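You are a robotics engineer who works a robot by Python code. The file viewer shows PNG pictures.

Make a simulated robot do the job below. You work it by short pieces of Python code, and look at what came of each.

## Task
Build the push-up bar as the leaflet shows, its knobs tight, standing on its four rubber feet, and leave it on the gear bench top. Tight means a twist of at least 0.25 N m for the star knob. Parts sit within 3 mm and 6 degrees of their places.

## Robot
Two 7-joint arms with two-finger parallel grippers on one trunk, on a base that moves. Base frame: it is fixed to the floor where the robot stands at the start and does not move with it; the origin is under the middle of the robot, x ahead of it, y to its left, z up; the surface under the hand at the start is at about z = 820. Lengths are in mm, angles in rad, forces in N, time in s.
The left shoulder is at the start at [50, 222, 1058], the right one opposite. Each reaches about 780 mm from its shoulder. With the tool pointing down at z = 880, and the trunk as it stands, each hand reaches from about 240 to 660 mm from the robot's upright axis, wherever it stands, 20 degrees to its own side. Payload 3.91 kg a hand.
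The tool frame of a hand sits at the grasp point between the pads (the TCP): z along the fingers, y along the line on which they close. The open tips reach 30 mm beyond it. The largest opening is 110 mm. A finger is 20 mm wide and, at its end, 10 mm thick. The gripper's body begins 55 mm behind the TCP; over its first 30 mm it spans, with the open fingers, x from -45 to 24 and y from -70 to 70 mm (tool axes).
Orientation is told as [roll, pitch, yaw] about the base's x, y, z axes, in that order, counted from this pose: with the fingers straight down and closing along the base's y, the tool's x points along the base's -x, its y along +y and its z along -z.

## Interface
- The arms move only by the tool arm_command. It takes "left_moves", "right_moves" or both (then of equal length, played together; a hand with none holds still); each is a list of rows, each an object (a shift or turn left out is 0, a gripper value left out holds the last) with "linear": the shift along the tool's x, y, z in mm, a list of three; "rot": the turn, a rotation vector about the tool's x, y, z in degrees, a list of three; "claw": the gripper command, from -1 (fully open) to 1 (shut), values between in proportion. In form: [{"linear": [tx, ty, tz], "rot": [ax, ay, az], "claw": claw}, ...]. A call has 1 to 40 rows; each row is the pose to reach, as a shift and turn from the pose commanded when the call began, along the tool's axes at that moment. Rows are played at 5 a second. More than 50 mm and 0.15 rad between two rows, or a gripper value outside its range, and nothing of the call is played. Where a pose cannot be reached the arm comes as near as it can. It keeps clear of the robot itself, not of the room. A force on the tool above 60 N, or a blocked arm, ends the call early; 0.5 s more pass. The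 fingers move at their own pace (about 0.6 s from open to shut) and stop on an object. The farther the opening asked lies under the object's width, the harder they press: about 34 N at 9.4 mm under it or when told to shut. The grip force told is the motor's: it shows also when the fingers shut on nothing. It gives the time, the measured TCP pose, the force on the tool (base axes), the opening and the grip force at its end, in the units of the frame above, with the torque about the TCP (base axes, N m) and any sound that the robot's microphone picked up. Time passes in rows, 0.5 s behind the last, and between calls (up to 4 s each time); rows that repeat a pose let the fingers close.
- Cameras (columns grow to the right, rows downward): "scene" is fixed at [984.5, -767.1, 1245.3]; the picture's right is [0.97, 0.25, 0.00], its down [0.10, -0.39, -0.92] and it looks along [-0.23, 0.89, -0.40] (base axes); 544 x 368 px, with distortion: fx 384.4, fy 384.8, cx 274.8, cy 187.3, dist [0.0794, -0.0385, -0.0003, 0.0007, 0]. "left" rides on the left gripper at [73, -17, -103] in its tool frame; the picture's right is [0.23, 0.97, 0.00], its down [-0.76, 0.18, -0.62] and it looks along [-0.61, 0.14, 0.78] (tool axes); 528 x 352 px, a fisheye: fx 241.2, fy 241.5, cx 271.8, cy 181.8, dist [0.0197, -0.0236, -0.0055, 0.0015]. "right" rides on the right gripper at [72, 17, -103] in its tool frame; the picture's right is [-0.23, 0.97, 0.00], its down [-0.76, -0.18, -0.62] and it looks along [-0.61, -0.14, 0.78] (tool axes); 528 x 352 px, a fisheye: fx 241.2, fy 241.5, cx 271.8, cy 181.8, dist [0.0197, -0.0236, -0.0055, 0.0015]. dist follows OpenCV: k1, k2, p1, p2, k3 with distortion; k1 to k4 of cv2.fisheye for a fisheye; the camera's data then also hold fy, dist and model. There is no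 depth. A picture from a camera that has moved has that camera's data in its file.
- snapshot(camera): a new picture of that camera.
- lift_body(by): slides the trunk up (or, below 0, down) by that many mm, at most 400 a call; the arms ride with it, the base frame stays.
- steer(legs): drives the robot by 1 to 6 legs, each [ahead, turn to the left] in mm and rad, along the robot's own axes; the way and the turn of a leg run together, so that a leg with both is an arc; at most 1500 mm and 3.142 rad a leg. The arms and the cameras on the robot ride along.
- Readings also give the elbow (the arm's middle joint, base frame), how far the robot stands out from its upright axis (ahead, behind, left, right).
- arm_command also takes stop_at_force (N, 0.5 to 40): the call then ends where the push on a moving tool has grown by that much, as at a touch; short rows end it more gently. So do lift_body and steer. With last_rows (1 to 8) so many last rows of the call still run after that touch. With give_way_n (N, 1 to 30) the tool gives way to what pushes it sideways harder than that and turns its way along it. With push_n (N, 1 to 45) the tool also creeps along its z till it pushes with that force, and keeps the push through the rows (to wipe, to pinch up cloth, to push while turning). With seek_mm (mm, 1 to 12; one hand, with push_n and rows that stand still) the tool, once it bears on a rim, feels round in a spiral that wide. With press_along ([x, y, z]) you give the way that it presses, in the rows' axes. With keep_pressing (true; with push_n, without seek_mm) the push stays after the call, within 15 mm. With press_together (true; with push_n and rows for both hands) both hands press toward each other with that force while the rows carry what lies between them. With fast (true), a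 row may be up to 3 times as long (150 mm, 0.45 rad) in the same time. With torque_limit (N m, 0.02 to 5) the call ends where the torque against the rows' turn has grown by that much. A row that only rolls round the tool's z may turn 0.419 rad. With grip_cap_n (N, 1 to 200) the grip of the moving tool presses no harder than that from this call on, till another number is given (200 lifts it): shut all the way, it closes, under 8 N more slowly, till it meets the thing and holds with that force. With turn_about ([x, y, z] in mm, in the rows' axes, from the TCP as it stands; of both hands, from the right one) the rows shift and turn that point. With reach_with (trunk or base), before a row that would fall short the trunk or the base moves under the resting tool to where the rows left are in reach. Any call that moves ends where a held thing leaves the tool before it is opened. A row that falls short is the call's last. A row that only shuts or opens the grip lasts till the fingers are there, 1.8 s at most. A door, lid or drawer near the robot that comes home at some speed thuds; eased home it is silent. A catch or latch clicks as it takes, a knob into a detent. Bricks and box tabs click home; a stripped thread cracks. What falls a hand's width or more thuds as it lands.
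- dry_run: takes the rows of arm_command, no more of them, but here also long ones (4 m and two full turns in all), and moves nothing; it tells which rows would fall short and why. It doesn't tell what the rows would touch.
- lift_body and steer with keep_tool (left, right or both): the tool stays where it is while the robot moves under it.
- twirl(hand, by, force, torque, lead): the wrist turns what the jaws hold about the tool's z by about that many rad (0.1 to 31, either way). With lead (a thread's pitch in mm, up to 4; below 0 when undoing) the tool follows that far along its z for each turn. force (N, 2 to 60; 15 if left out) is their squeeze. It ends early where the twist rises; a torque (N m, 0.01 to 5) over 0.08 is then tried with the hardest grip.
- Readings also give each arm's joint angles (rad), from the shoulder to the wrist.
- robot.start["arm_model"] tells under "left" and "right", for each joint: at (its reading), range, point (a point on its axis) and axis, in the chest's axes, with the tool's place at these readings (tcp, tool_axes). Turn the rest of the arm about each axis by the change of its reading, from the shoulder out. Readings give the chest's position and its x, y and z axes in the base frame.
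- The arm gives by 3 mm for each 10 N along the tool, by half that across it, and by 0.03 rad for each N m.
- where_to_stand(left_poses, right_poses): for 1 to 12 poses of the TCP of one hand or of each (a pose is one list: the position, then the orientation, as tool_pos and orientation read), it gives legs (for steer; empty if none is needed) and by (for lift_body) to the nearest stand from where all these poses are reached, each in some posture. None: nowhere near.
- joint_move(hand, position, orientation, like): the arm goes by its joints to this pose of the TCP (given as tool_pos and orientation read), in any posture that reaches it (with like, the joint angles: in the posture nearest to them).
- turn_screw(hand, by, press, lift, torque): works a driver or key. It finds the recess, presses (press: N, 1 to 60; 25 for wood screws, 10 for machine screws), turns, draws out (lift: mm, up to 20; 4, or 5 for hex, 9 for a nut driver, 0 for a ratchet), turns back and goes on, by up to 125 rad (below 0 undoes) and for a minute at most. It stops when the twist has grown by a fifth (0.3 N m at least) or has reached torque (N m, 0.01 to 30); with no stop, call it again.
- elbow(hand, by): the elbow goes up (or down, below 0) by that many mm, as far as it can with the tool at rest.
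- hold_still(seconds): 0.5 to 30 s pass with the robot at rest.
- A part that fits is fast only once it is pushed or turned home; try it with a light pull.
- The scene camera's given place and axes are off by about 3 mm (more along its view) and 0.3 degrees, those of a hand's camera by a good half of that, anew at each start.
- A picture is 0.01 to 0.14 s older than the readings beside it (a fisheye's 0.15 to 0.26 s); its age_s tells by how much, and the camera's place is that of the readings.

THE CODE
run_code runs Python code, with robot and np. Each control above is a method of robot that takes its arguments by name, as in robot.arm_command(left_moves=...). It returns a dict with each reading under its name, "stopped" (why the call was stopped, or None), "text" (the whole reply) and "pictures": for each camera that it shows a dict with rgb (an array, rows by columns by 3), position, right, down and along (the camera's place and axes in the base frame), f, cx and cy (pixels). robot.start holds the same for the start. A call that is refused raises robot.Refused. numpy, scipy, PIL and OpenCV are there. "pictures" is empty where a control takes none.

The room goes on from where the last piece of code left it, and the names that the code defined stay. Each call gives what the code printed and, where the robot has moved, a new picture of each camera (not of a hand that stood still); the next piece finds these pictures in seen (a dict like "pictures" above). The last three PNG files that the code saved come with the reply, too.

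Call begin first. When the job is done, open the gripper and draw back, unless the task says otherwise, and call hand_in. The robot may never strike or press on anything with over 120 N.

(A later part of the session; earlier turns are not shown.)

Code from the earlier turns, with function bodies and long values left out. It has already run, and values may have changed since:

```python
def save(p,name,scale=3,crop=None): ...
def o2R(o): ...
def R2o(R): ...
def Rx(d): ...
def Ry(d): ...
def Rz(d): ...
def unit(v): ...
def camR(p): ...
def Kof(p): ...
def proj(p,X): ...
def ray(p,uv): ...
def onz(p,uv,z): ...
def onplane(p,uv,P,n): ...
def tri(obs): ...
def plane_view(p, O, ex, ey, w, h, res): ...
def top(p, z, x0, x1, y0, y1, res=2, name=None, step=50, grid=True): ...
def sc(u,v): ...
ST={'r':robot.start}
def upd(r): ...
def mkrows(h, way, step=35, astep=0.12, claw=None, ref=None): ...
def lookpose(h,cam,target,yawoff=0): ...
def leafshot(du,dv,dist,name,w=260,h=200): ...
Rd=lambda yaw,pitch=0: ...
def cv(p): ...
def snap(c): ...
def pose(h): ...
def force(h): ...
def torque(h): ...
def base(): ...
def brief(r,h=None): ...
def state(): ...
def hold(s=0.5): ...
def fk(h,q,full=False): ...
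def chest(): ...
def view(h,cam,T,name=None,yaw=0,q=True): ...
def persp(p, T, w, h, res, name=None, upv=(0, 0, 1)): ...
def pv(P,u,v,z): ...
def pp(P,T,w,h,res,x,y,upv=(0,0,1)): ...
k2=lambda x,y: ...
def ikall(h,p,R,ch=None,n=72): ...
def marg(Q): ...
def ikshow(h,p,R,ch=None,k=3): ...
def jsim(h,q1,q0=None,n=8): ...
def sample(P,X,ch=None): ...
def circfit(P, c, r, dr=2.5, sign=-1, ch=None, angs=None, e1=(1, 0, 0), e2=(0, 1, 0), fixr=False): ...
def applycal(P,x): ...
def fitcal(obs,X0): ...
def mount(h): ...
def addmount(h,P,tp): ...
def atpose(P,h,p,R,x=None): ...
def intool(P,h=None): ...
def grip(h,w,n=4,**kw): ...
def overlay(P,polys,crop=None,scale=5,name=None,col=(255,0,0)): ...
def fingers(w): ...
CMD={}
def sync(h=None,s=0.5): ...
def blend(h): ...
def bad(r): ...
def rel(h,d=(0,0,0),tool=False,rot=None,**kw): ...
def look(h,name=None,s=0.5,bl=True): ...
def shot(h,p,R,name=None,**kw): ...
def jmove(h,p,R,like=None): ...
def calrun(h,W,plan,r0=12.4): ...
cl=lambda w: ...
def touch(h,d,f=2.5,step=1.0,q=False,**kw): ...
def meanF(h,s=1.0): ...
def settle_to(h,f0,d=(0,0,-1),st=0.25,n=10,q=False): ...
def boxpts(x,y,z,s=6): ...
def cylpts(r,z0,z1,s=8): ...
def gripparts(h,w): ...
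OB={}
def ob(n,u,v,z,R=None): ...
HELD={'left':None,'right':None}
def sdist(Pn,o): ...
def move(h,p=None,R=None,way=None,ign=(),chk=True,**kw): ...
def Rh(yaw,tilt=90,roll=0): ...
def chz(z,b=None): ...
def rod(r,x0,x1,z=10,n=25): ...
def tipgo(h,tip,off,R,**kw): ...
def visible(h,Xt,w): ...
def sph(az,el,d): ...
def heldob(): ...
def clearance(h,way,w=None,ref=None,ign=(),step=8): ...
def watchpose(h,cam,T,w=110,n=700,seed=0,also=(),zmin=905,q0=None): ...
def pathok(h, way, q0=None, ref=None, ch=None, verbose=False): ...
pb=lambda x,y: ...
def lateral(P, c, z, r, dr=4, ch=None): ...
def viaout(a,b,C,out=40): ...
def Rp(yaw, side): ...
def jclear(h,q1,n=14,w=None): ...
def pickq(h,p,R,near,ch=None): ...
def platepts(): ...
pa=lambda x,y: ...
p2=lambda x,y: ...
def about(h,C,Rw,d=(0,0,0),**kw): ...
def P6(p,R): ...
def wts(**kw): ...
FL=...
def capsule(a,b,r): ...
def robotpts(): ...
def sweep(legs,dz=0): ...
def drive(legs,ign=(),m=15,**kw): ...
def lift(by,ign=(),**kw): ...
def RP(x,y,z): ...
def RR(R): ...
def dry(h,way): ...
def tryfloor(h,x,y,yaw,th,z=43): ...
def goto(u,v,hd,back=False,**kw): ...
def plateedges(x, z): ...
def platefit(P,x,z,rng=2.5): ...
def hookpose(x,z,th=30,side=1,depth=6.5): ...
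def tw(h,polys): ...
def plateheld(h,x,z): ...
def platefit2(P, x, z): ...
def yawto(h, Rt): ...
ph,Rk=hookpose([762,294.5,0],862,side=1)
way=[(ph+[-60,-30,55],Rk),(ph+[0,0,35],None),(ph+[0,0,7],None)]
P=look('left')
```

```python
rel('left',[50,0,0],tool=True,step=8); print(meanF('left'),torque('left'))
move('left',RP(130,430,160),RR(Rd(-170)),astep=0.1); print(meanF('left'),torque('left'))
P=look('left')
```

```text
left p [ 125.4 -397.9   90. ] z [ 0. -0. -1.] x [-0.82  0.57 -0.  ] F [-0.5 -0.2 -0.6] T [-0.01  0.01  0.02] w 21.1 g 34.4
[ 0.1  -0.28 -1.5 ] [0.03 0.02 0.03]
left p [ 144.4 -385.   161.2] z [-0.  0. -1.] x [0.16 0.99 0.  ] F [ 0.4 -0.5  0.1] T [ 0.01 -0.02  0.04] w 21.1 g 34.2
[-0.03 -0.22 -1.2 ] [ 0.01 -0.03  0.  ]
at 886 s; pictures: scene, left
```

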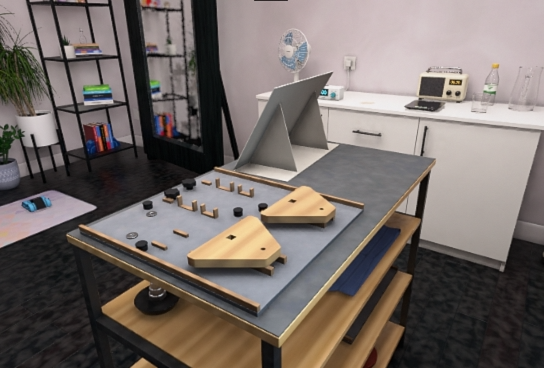

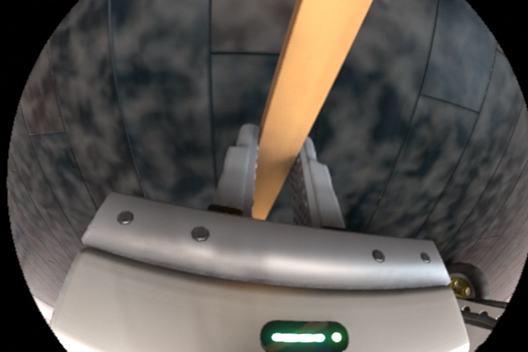

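```python
import inspect
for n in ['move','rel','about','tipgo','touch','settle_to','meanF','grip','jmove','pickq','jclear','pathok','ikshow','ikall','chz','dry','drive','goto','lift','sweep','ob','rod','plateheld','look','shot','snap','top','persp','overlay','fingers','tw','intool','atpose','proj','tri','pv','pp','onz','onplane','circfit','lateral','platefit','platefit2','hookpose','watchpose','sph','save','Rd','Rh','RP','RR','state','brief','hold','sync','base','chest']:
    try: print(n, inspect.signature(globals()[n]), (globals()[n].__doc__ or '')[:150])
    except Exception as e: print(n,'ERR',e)
print(OB)
print(FL)
print({k:(None if v is None else np.shape(v)) for k,v in HELD.items()})
state()
```

```text
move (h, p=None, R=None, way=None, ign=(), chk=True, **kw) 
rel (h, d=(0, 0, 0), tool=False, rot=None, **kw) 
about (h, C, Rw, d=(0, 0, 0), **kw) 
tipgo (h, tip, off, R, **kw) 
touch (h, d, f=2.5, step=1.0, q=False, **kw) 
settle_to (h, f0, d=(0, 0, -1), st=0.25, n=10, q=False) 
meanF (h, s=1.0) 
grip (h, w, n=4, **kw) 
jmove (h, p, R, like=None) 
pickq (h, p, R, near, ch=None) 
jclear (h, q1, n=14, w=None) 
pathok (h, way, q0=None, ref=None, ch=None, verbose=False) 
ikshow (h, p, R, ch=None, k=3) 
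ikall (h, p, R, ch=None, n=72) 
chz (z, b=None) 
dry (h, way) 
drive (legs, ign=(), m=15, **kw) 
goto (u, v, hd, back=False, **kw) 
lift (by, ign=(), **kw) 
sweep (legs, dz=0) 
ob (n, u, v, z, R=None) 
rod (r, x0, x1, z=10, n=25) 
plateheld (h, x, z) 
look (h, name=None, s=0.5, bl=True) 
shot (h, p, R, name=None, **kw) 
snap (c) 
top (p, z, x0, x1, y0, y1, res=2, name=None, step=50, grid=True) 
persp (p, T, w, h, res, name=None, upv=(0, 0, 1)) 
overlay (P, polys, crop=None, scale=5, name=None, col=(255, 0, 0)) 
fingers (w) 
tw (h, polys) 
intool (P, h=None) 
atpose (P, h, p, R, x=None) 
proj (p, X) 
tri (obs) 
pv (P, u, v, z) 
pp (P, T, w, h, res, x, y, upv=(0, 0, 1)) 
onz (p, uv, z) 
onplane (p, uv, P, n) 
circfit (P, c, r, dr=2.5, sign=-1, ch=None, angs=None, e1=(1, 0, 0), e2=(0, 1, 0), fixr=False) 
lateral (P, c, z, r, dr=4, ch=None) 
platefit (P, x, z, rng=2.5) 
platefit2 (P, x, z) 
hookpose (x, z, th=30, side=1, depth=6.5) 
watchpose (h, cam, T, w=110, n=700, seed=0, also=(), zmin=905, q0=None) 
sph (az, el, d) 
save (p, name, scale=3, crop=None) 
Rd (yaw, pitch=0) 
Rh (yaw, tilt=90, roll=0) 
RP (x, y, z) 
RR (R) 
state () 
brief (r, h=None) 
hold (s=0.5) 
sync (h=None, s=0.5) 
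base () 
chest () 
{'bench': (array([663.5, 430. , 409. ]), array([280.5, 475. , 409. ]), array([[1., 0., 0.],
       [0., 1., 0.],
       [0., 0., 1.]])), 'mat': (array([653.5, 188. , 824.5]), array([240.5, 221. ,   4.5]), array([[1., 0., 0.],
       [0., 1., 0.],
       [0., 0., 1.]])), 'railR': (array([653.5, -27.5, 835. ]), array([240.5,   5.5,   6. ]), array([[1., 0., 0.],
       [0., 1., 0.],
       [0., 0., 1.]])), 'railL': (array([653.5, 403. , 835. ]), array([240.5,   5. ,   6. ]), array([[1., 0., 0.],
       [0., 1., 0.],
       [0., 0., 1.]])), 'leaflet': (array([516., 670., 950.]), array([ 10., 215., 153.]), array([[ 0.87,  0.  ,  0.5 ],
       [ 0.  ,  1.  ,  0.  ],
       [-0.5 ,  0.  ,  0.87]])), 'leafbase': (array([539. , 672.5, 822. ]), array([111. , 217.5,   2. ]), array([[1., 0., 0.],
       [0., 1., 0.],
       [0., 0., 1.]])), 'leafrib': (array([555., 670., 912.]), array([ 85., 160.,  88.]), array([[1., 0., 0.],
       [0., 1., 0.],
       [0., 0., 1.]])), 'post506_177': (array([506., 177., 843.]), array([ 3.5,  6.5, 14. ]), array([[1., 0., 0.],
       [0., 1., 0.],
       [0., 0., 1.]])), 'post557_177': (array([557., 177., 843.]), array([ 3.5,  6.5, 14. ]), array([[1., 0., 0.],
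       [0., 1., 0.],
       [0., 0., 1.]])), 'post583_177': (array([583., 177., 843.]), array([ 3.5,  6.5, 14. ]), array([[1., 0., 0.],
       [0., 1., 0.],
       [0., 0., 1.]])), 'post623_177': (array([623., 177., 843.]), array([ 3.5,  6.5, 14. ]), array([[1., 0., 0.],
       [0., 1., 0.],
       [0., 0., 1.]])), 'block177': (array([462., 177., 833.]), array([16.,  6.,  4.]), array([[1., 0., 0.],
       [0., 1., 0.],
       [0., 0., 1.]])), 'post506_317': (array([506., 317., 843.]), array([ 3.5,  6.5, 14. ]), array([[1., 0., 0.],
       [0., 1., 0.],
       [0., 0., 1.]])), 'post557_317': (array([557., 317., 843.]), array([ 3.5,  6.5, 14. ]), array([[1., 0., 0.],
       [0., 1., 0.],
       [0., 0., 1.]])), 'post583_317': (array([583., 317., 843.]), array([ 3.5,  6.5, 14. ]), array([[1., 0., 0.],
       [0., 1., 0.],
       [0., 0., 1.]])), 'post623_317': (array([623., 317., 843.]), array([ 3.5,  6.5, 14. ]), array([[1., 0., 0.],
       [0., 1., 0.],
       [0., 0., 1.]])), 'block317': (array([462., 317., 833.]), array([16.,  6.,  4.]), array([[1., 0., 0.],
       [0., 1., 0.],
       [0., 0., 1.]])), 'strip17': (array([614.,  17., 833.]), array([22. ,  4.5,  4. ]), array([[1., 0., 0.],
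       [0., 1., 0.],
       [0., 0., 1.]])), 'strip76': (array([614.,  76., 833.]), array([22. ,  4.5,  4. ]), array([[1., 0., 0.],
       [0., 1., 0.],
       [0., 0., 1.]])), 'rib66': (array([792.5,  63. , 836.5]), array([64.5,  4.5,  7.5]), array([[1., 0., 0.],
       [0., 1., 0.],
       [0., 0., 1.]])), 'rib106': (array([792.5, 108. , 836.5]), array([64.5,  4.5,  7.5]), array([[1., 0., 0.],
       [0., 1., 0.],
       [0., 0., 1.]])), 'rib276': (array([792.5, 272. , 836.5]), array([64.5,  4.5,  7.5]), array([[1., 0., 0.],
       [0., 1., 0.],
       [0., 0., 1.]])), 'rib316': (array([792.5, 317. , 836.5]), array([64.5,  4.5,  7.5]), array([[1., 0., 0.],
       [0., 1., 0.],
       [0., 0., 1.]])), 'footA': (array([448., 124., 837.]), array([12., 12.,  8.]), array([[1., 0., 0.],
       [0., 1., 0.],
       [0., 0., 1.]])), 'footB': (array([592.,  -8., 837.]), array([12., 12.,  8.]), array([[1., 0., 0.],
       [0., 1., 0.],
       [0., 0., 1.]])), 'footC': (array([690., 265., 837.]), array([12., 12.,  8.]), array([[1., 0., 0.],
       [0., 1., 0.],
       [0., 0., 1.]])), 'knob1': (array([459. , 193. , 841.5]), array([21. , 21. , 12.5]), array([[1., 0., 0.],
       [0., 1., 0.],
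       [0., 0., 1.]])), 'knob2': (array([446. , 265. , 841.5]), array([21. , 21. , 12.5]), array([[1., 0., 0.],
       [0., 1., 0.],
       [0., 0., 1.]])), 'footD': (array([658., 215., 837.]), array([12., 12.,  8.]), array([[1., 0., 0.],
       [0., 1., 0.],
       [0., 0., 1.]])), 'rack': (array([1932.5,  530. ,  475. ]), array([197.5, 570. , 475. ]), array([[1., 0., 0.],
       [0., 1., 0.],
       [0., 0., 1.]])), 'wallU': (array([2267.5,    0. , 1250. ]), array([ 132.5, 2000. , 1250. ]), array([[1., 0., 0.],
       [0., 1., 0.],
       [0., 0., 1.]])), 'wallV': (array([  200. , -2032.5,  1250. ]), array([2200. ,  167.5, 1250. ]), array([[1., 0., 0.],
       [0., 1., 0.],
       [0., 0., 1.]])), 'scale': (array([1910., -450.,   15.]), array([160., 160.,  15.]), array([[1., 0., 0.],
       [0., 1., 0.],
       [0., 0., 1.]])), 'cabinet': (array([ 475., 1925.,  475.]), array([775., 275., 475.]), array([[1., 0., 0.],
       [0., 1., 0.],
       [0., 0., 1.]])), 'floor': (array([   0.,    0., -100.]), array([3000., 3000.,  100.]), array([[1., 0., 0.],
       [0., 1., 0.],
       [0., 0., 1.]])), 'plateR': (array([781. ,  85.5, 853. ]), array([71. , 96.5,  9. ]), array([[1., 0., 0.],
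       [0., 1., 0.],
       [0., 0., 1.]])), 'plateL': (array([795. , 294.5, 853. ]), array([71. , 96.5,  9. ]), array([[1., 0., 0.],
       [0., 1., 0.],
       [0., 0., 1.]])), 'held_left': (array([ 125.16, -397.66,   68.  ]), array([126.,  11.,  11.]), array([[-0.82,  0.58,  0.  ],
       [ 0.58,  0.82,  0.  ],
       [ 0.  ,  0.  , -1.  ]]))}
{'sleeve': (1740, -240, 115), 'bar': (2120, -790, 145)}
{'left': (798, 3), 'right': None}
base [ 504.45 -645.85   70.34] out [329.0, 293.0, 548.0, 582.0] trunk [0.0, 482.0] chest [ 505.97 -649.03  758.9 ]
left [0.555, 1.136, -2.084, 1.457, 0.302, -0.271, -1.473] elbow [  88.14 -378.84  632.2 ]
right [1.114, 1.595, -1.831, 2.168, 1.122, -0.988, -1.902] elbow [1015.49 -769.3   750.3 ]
at 886 s; pictures: none, as the robot has not moved
```

```python
for h in ['left','right']:
    print(h, pose(h)[0], force(h))
P=snap('scene'); save(P,'s.png',2)
P=snap('left'); save(P,'l.png',2)
print(sweep([],400))
import types
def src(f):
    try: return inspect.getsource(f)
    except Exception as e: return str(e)
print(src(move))
```

```text
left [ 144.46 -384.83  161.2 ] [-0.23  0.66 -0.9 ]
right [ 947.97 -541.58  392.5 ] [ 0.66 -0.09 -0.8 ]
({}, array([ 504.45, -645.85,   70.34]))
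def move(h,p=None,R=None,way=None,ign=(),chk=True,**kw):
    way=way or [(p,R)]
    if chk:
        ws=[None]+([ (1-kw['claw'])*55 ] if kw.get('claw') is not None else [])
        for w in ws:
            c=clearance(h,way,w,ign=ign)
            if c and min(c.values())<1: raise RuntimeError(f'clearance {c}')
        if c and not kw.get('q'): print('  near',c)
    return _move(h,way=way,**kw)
at 886 s; pictures: s.png, l.png
```

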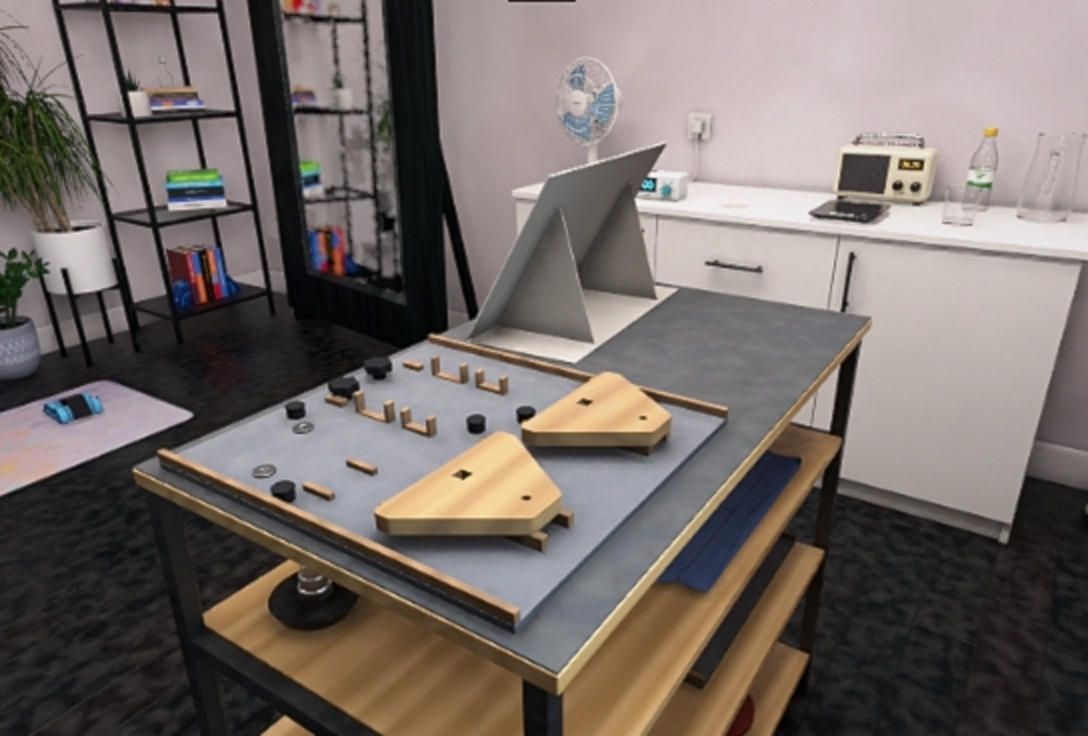

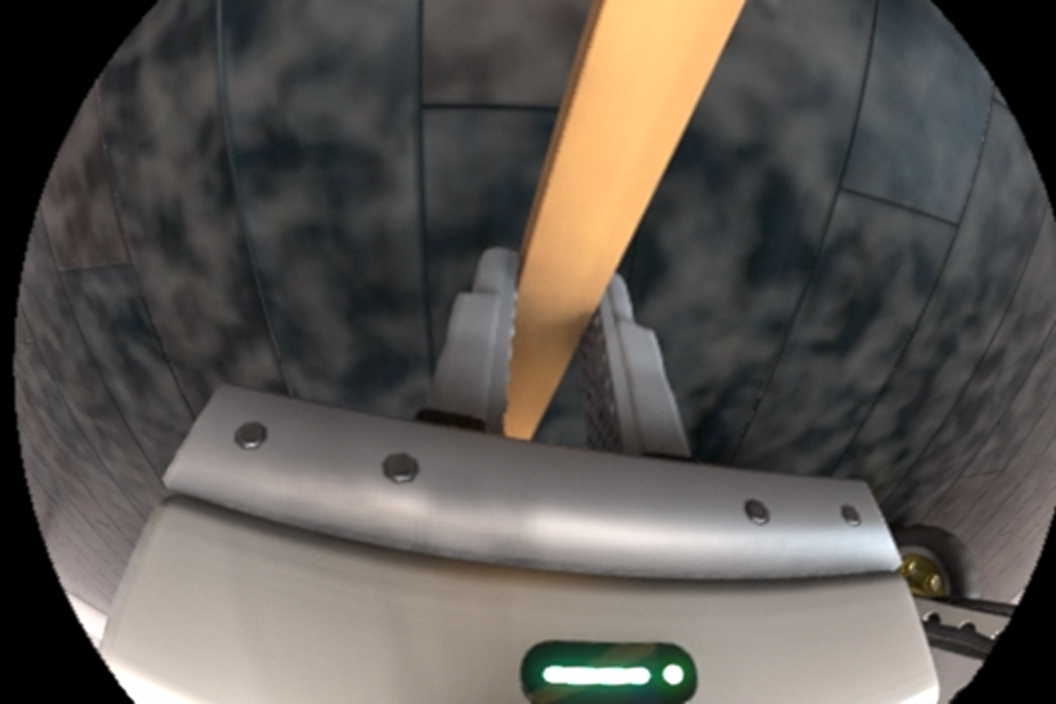

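```python
r=lift(380)
sync(); state()
c,C=chest()
for h in ['left','right']:
    p,R=CMD[h]; print(h,(C.T@(p-c)).round(),(C.T@R).round(2).tolist())
print(ST['r']['left_grip_width'])
```

```text
chest z 1138.2 [-380.0, 102.0]
base [ 504.45 -645.85   70.34] out [329.0, 293.0, 548.0, 582.0] trunk [-380.0, 102.0] chest [ 505.65 -648.4  1138.2 ]
left [0.536, 1.14, -2.053, 1.454, 0.332, -0.272, -1.513] elbow [  85.32 -377.7  1011.2 ]
right [1.121, 1.597, -1.838, 2.169, 1.122, -0.986, -1.904] elbow [1013.52 -769.13 1128.3 ]
left [ 128.  429. -600.] [[0.98, 0.18, 0.0], [0.18, -0.98, 0.0], [0.0, -0.0, -1.0]]
right [ 250. -382. -366.] [[0.86, -0.51, 0.0], [-0.51, -0.86, -0.0], [0.0, -0.0, -1.0]]
21.1
at 893 s; pictures: scene, right, left
```

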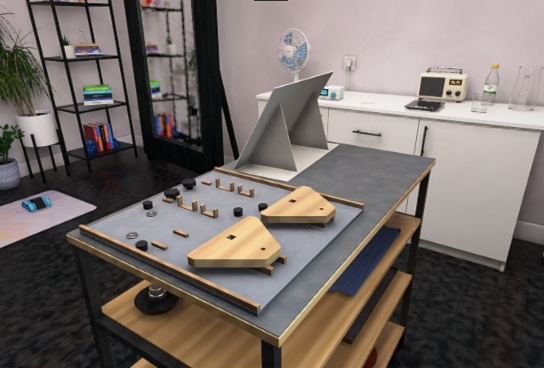

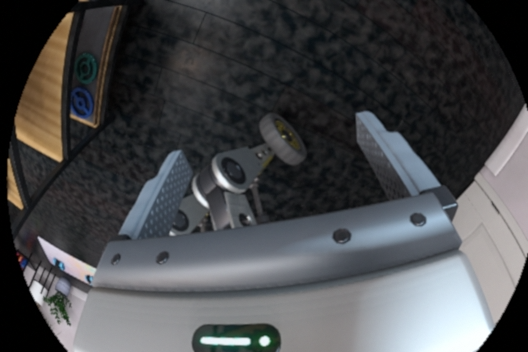

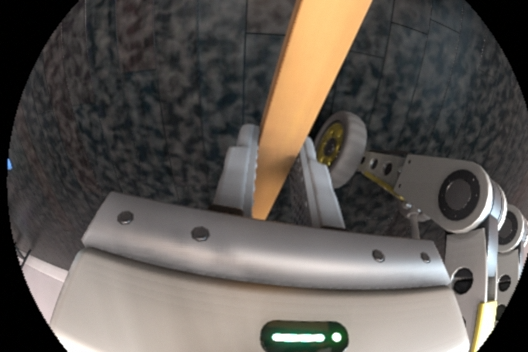

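```python
wl=[(RP(230,430,700),None),(RP(330,330,960),RR(Rd(-110)))]
print(pathok('left',wl,verbose=True)); print(dry('left',wl)); print(clearance('left',wl))
wr=[(RP(330,-350,980),RR(Rd(120)))]
print(pathok('right',wr,verbose=True)); print(dry('right',wr)); print(clearance('right',wr))
ch=chz(1138,[680,-365,90])
ikshow('left',[558,57,862],Rd(0),ch)
```

```text
[ 178. -288.  700.] [ 0.81  1.53 -1.76  1.91  1.09 -0.72 -2.35] [  40. -408. 1114.]
path: jump at [ 196. -279.  737.] [ 1.51  1.55 -2.41  1.97  1.11 -0.77 -2.27] [-0.53  1.6  -0.32  2.02  1.14 -0.82 -2.19]
None
('every row is in reach', 10)
{}
   [ 946. -455.  980.] [-0.27  1.85  0.25  2.17  1.78 -1.39 -1.44] [1014. -732. 1216.]
path ok: margin 0.26, lowest elbow 1135, end q [-0.27  1.85  0.25  2.17  1.78 -1.39 -1.44]
[-0.27  1.85  0.25  2.17  1.78 -1.39 -1.44]
('every row is in reach', 4)
{}
  q [ 1.61  0.59 -1.91  1.8   1.53 -1.26 -0.36] m 0.66 elbow [ 308.  -57. 1142.]
  q [ 1.45  0.62 -1.71  1.8   1.43 -1.39 -0.37] m 0.61 elbow [ 301.  -63. 1105.]
  q [ 1.29  0.62 -1.5   1.8   1.32 -1.53 -0.4 ] m 0.48 elbow [ 300.  -72. 1068.]
at 893 s; pictures: scene
```

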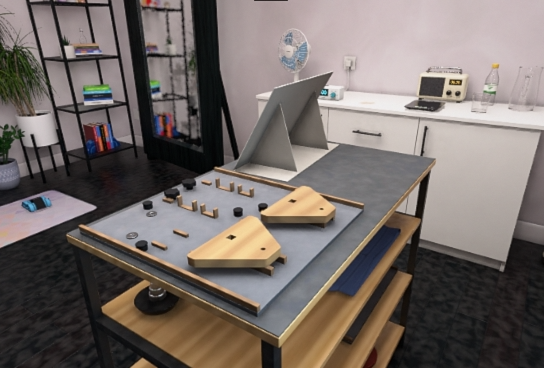

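```python
move('right',way=wr,step=30)
wl=[(RP(300,400,680),RR(Rd(-130))),(RP(380,300,960),RR(Rd(-100)))]
print(pathok('left',wl,verbose=True)); t=dry('left',wl); print(t)
if t[0].startswith('every'): move('left',way=wl,step=25,astep=0.08)
state()
```

```text
right p [ 945.  -456.1  981.4] z [-0.  0. -1.] x [ 0.98  0.18 -0.  ] F [-0.8  0.4 -1.2] T [-0.    0.01 -0.01] w 109.8 g 0.0
   [ 229. -232.  680.] [ 1.11  1.28 -2.01  1.74  1.19 -0.75 -1.61] [  78. -351. 1086.]
   [ 350. -190.  960.] [ 2.02  1.19 -2.06  2.05  1.69 -1.44 -0.94] [  98. -326. 1185.]
path ok: margin 0.34, lowest elbow 1022, end q [ 2.02  1.19 -2.06  2.05  1.69 -1.44 -0.94]
[ 2.02  1.19 -2.06  2.05  1.69 -1.44 -0.94]
('every row is in reach', 10)
left p [ 353.2 -190.8  962.8] z [ 0.  0. -1.] x [-0.87  0.49  0.  ] F [-0.1  0.1 -1.5] T [ 0.02 -0.02 -0.01] w 21.1 g 34.2
base [ 504.45 -645.85   70.34] out [439.0, 293.0, 558.0, 580.0] trunk [-380.0, 102.0] chest [ 505.27 -648.22 1143.3 ]
left [1.587, 1.223, -1.559, 2.047, 1.588, -1.593, -0.922] elbow [  96.88 -321.9  1147.6 ]
right [1.449, 1.487, -1.342, 2.173, 1.627, -1.662, -1.408] elbow [1025.46 -732.55 1143.3 ]
at 900 s; pictures: scene, right, left
```

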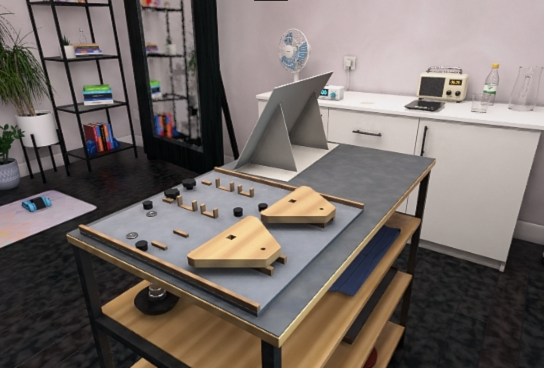

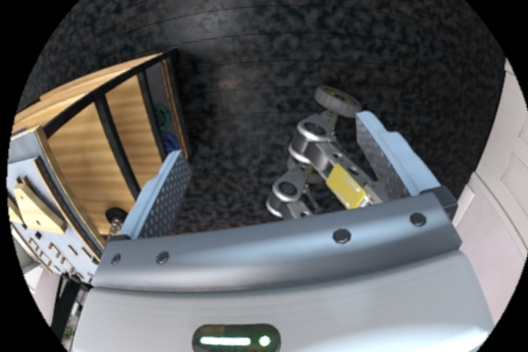

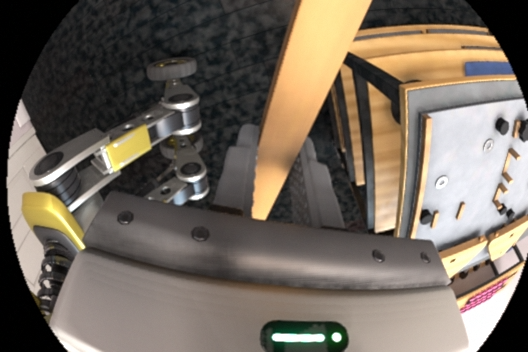

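```python
goto(680,-390,90); sync(); state()
print(CMD['left'][0],CMD['right'][0])
```

```text
base [ 681.53 -394.09   89.7 ] out [440.0, 293.0, 558.0, 580.0]
base [ 681.56 -394.18   89.7 ] out [440.0, 293.0, 558.0, 580.0] trunk [-386.0, 97.0] chest [ 681.83 -391.87 1144.  ]
left [1.585, 1.223, -1.557, 2.046, 1.587, -1.593, -0.923] elbow [ 188.54 -217.36 1146.4 ]
right [1.447, 1.489, -1.339, 2.176, 1.625, -1.663, -1.407] elbow [1200.83 -300.1  1141.9 ]
[385.84  -9.29 961.8 ] [1032.53  -66.89  980.4 ]
at 906 s; pictures: scene, right, left
```

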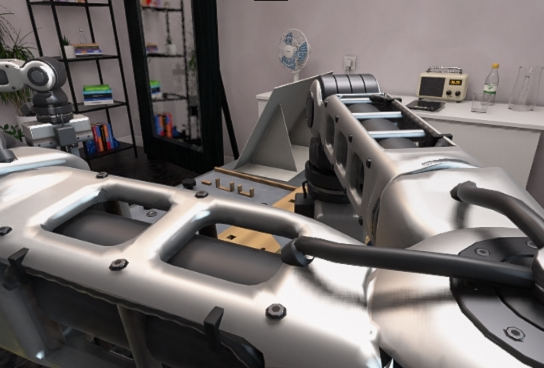

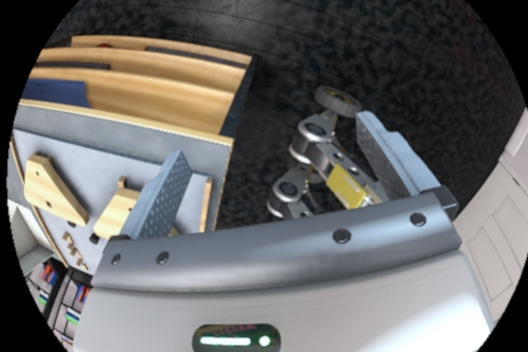

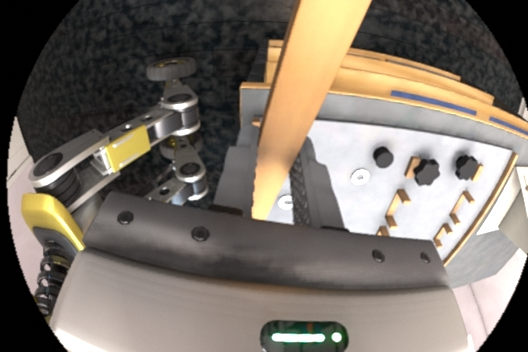

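```python
move('left',way=[([558,52,950],Rd(0)),([558,52,885],None)],step=25)
P=look('left'); save(P,'l.png',2)
top(P,829,400,720,-40,200,res=3,name='t.png')
print(HELD['left'].min(0),HELD['left'].max(0))
```

```text
left p [557.8  52.4 887.5] z [ 0.01 -0.   -1.  ] x [-1.    0.01 -0.01] F [-0.4  0.4  2.9] T [ 0.01 -0.37 -0.04] w 21.2 g 33.9
[-126.  -11.   11.] [126.  11.  33.]
at 909 s; pictures: scene, left, l.png, t.png
```

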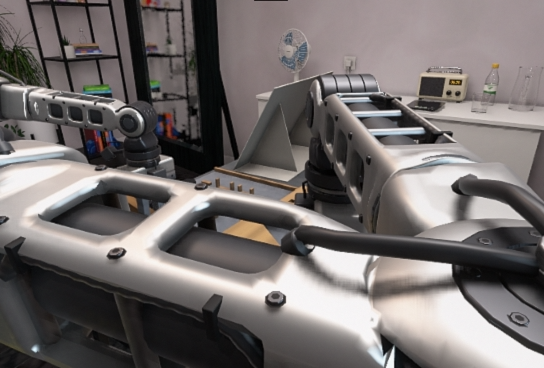

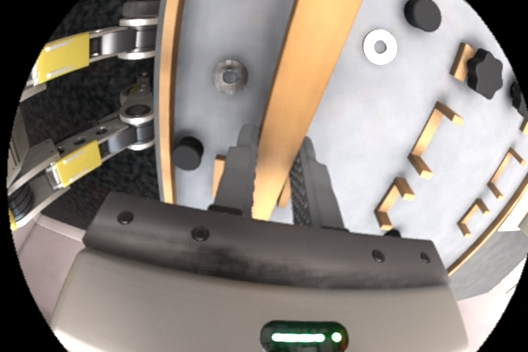

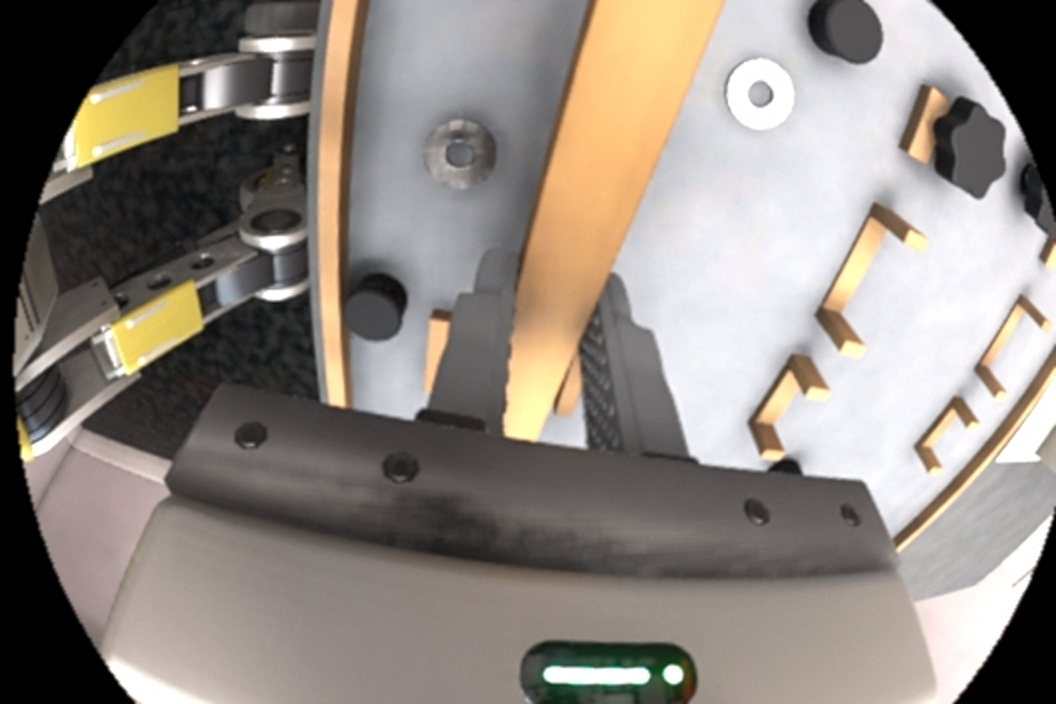

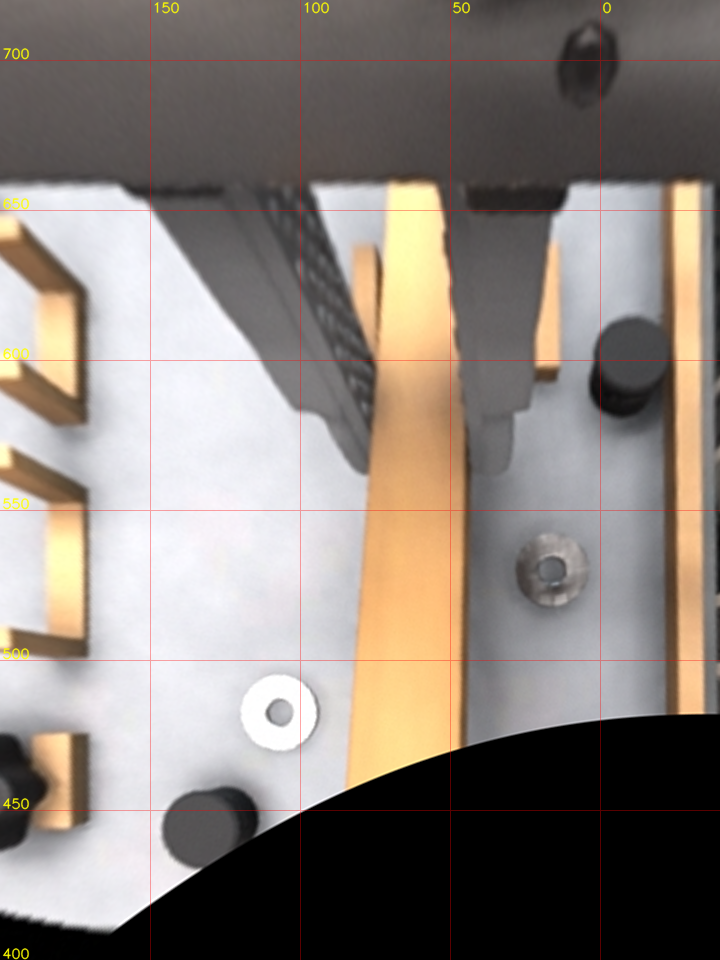

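```python
rel('left',(0,0,8),step=4,chk=False)
P=look('left'); Q=intool(P)
# edges of the brace's top face: intersect rays with planes y=+-10.8 in the tool frame
im=P['rgb'].astype(float); sat=(im[...,0]-im[...,2])
for row in (5,30,60,90,115):
    xs=np.where(sat[row,240:380]>45)[0]+240
    xs=xs[(xs>255)&(xs<365)]
    a_,b_=xs.min()-.5,xs.max()+.5
    print(row,a_,b_,onplane(Q,(a_,row),(0,-11,0),(0,1,0)).round(1),onplane(Q,(b_,row),(0,11,0),(0,1,0)).round(1))
save(P,'l.png',3,crop=(200,0,420,230))
```

```text
left p [558.3  53.1 893.4] z [ 0. -0. -1.] x [-1.  0. -0.] F [ 0.4 -0.6 -0.6] T [-0.03 -0.03 -0.01] w 21.1 g 34.0
5 293.5 360.5 [ 79.7 -11.    3.2] [ 87.   11.  -10.4]
30 286.5 350.5 [ 68.4 -11.    3.9] [76.2 11.  -8.2]
60 278.5 337.5 [ 54.7 -11.    4.3] [62.7 11.  -4.5]
90 270.5 324.5 [ 39.8 -11.    6.7] [47.9 11.  -0.7]
115 263.5 313.5 [ 24.  -11.   13.1] [33.9 11.   3. ]
at 910 s; pictures: scene, left, l.png
```

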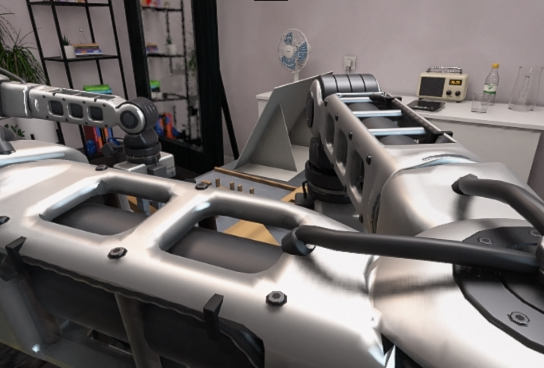

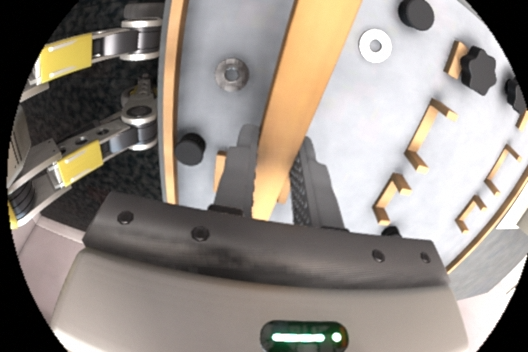

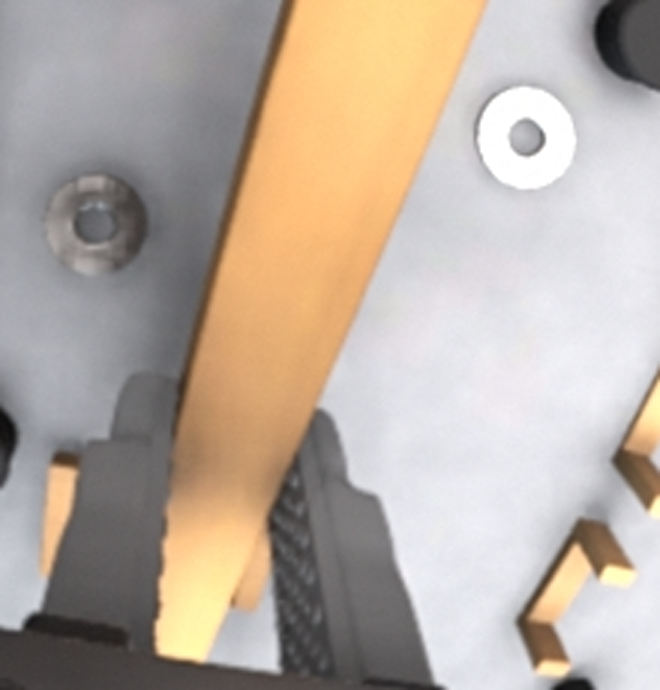

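```python
HELD['left']=None
move('left',[553,52,885],Rd(0,-14),step=5,astep=0.04)
touch('left',(0,0,-28),f=2.5,step=1.0)
```

```text
left p [554.4  50.6 885.4] z [ 0.24 -0.   -0.97] x [-0.97 -0.   -0.24] F [-0.4 -0.7 -0.3] T [ 0.02 -0.    0.  ] w 21.1 g 33.7
touch: STOP stopped in row 26 (left hand): the force on the tool changed by as much as was asked; the  cmd [553.   52.  860.3]
left p [553.7  51.1 860.3] z [ 0.24 -0.   -0.97] x [-0.97 -0.   -0.24] F [-0.1  0.2  0.3] T [ 0.01 -0.08  0.  ] w 21.1 g 33.8
at 918 s; pictures: scene, left
```

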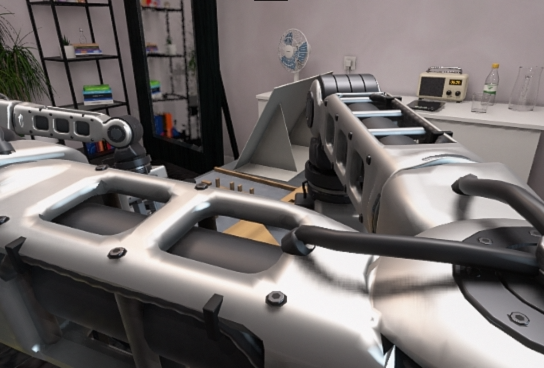

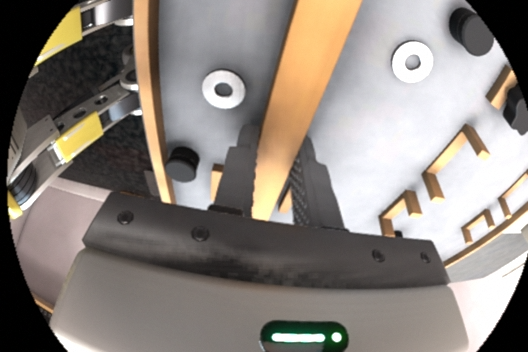

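```python
grip('left',32,n=4)
move('left',way=[([553,52,900],None),([600,60,1000],Rd(0,0))],step=20)
P=look('left'); top(P,845,400,760,-60,330,res=2.4,name='t.png')
ob('braceH',(430,690),(40,63),(829,851))
```

```text
left p [553.8  51.1 860.3] z [ 0.24 -0.   -0.97] x [-0.97 -0.   -0.24] F [0.2 0.1 0.4] T [0.01 0.04 0.  ] w 32.2 g 0.1
  near {'finger:mat': 10.2}
left p [ 601.6   58.6 1002.1] z [-0.01  0.   -1.  ] x [-1.   -0.    0.01] F [-0.9 -1.  -0.9] T [-0.04  0.04  0.02] w 32.2 g 0.1
at 922 s; pictures: scene, left, t.png
```

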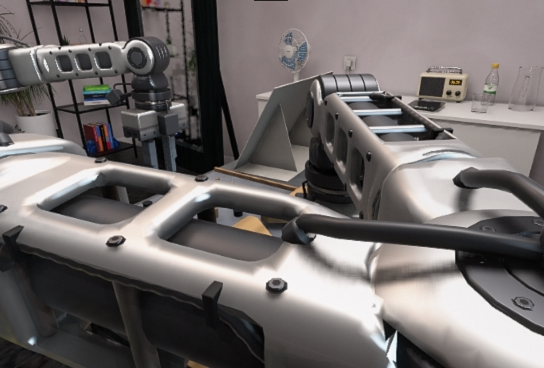

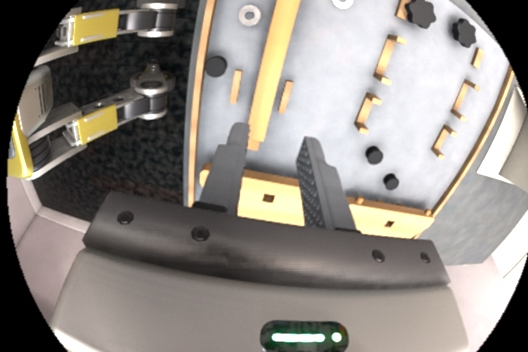

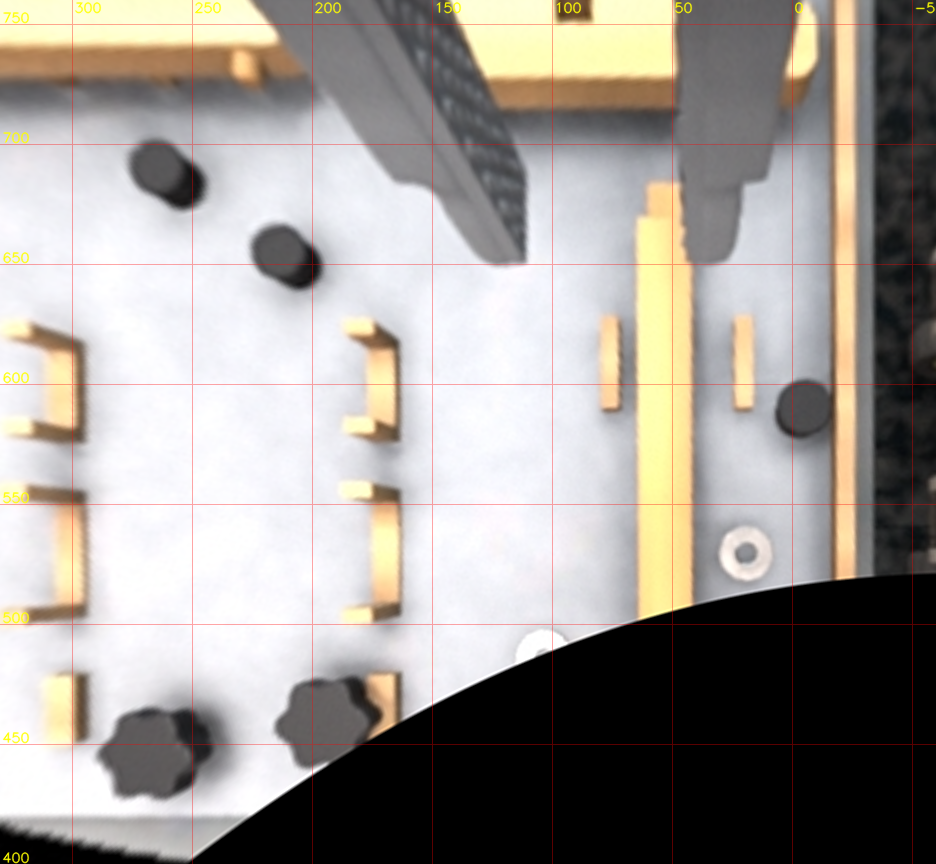

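```python
move('left',RP(330,330,1020),RR(Rd(-120)),claw=-1,step=35,q=True)
move('right',RP(330,-330,1020),None,step=35,q=True)
print(sweep([[-230,0],[0,-83],[640,0],[0,-30]]))
drive([[-230,0],[0,-83],[640,0],[0,-30]]); sync(); state()
```

```text
({}, array([1315.97, -549.38,  -23.3 ]))
base [1313.9  -548.94  -23.06] out [396.0, 293.0, 577.0, 578.0]
base [1313.9  -548.94  -23.06] out [396.0, 293.0, 577.0, 578.0] trunk [-391.0, 91.0] chest [1314.01 -550.81 1149.  ]
left [1.613, 1.412, -1.381, 2.185, 1.712, -1.759, -1.306] elbow [1626.27 -127.06 1155.1 ]
right [1.503, 1.424, -1.262, 2.178, 1.705, -1.772, -1.33] elbow [ 1214.11 -1066.95  1150.5 ]
at 936 s; pictures: scene, right, left
```

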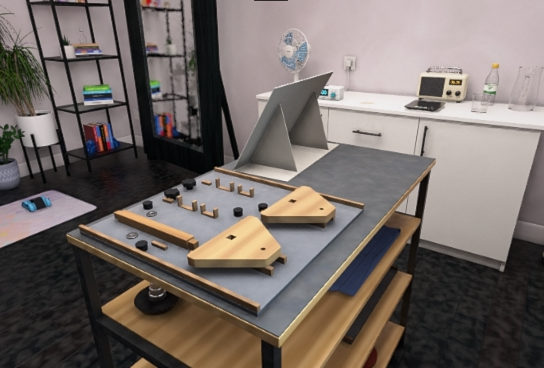

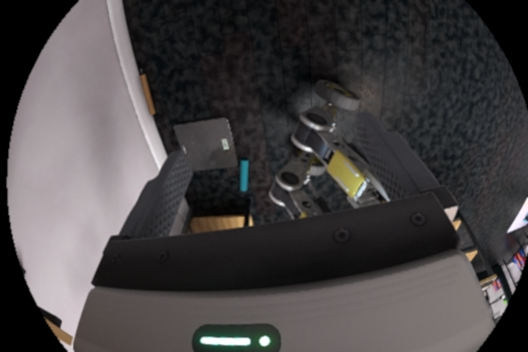

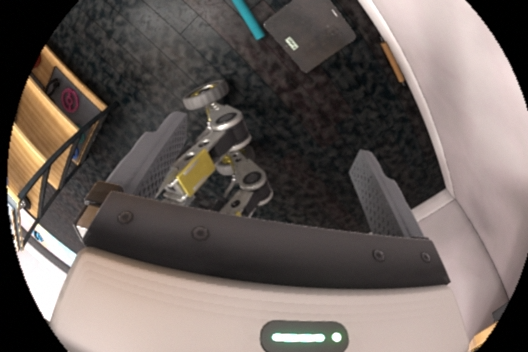

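```python
PL=look('left'); PR=look('right')
def gam(im,g=0.55): return (255*(im/255.)**g).astype(np.uint8)
PL2=dict(PL,rgb=gam(PL['rgb'])); PR2=dict(PR,rgb=gam(PR['rgb']))
top(PL2,20,1500,2250,-1050,150,res=0.9,name='a.png',step=100)
top(PR2,20,1500,2250,-1050,150,res=0.9,name='b.png',step=100)
print(PL['position'],PR['position'])
```

```text
[1793.34 -324.23 1123.12] [ 1474.91 -1058.53  1123.08]
at 937 s; pictures: scene, a.png, b.png
```

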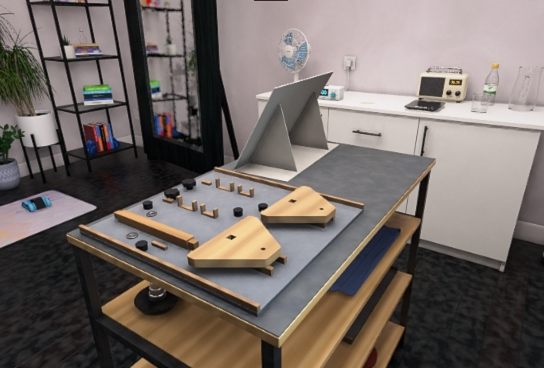

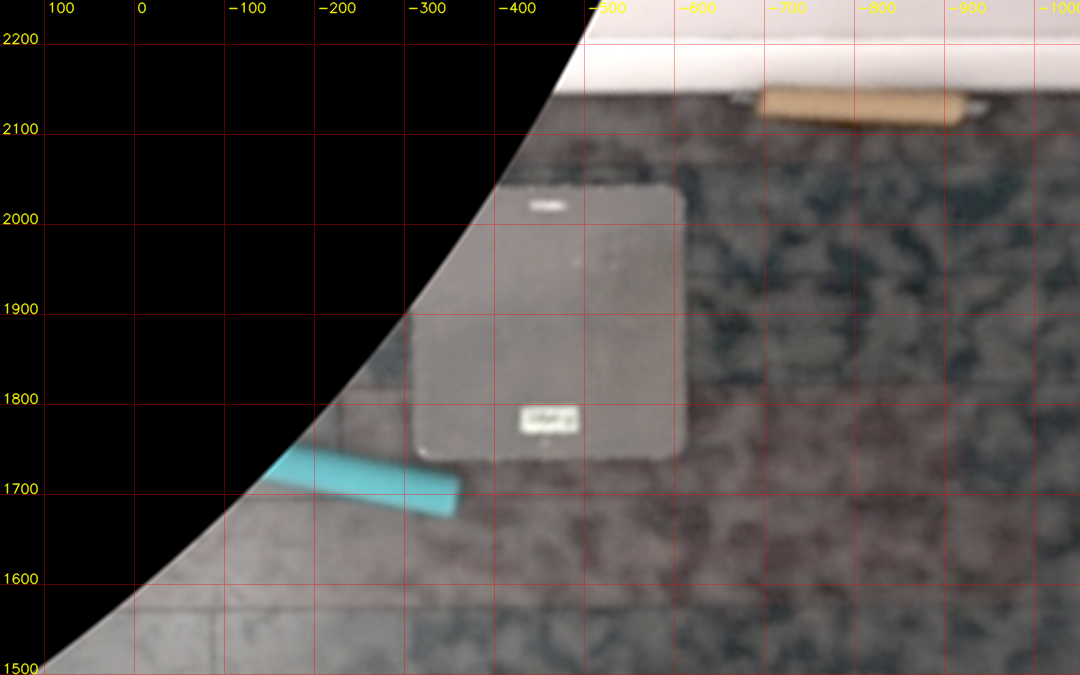

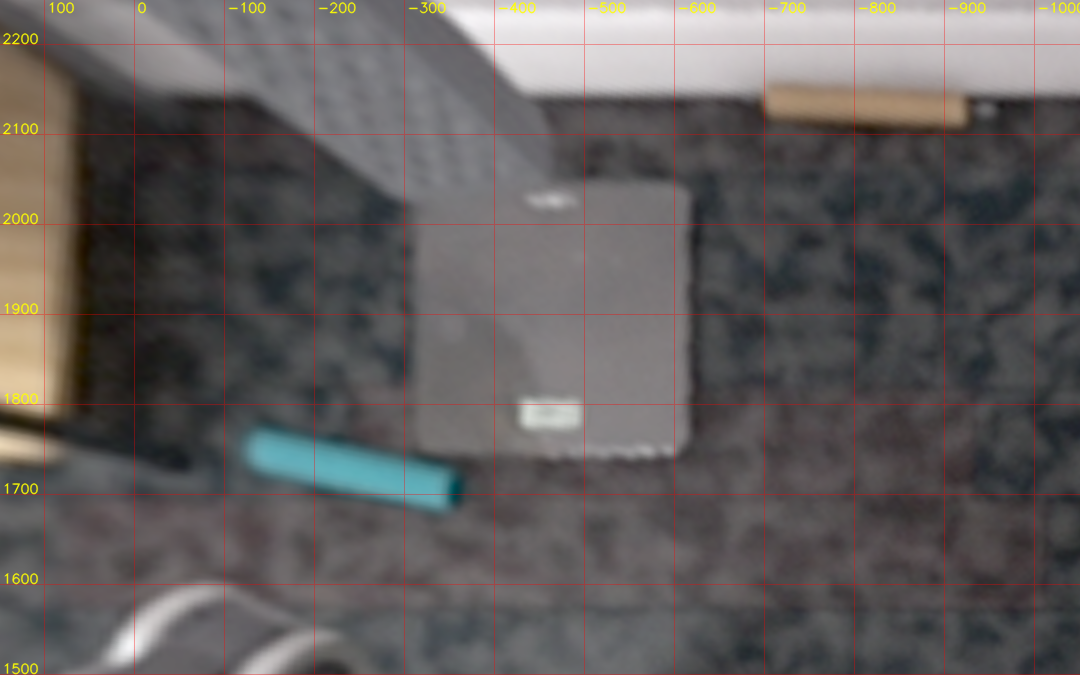

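```python
FL['sleeve']=(1722,-246,115); FL['bar']=(2130,-808,145)
ob('scale',(1740,2048),(-615,-308),(0,30)); ob('rack',(1722,2130),(-55,1100),(0,950)); ob('wallU',(2146,2400),(-2000,2000),(0,2500))
goto(1412,-535,-33); sync(); state()
c,C=chest(); print('rel',(C.T@(np.array([1722,-246,0])-c)).round())
ikshow('left',[1722,-246,36],Rd(-103),chz(759))
wl=[([1722,-246,800],Rd(-103)),([1722,-246,560],None)]
pathok('left',wl,verbose=True); print(dry('left',wl),clearance('left',wl))
```

```text
left p [1673.6 -168.9 1020.7] z [-0.  0. -1.] x [0.37 0.93 0.  ] F [-0.  -0.2 -0.1] T [-0.01 -0.    0.03] w 109.8 g 0.0
right p [1767.1 -822.7 1022.1] z [ 0.  0. -1.] x [ 0.62 -0.79 -0.  ] F [ 0.3  1.  -0.9] T [ 0.01 -0.06  0.02] w 109.8 g 0.1
STOPPED: stopped in leg 2: the robot was blocked (the scanner: something stands in an arm's way); the commanded pose is now the measured one
  | stops so far: 1
  | stopped in leg 2: the robot was blocked (the scanner: something stands in an arm's way); the commanded pose is now the measured one
base [1393.95 -540.31    7.71] out [395.0, 293.0, 577.0, 578.0]
base [1393.95 -540.31    7.71] out [395.0, 293.0, 577.0, 578.0] trunk [-391.0, 91.0] chest [1393.54 -540.03 1148.8 ]
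left [1.613, 1.414, -1.381, 2.185, 1.712, -1.759, -1.306] elbow [1438.87  -12.22 1155.5 ]
right [1.503, 1.426, -1.26, 2.178, 1.703, -1.772, -1.332] elbow [ 1575.05 -1032.15  1152.1 ]
rel [  366.   245. -1149.]
  none
   [1722. -246.  800.] [ 0.87  1.01 -1.28  1.98  1.11 -1.42 -0.99] [1513.  -54. 1041.]
   [1722. -246.  560.] [ 0.57  0.61 -1.38  1.18  0.9  -0.91 -1.22] [1529. -139.  936.]
path ok: margin 0.29, lowest elbow 936, end q [ 0.57  0.61 -1.38  1.18  0.9  -0.91 -1.22]
('every row is in reach', 8) {}
at 944 s; pictures: scene, right, left
```

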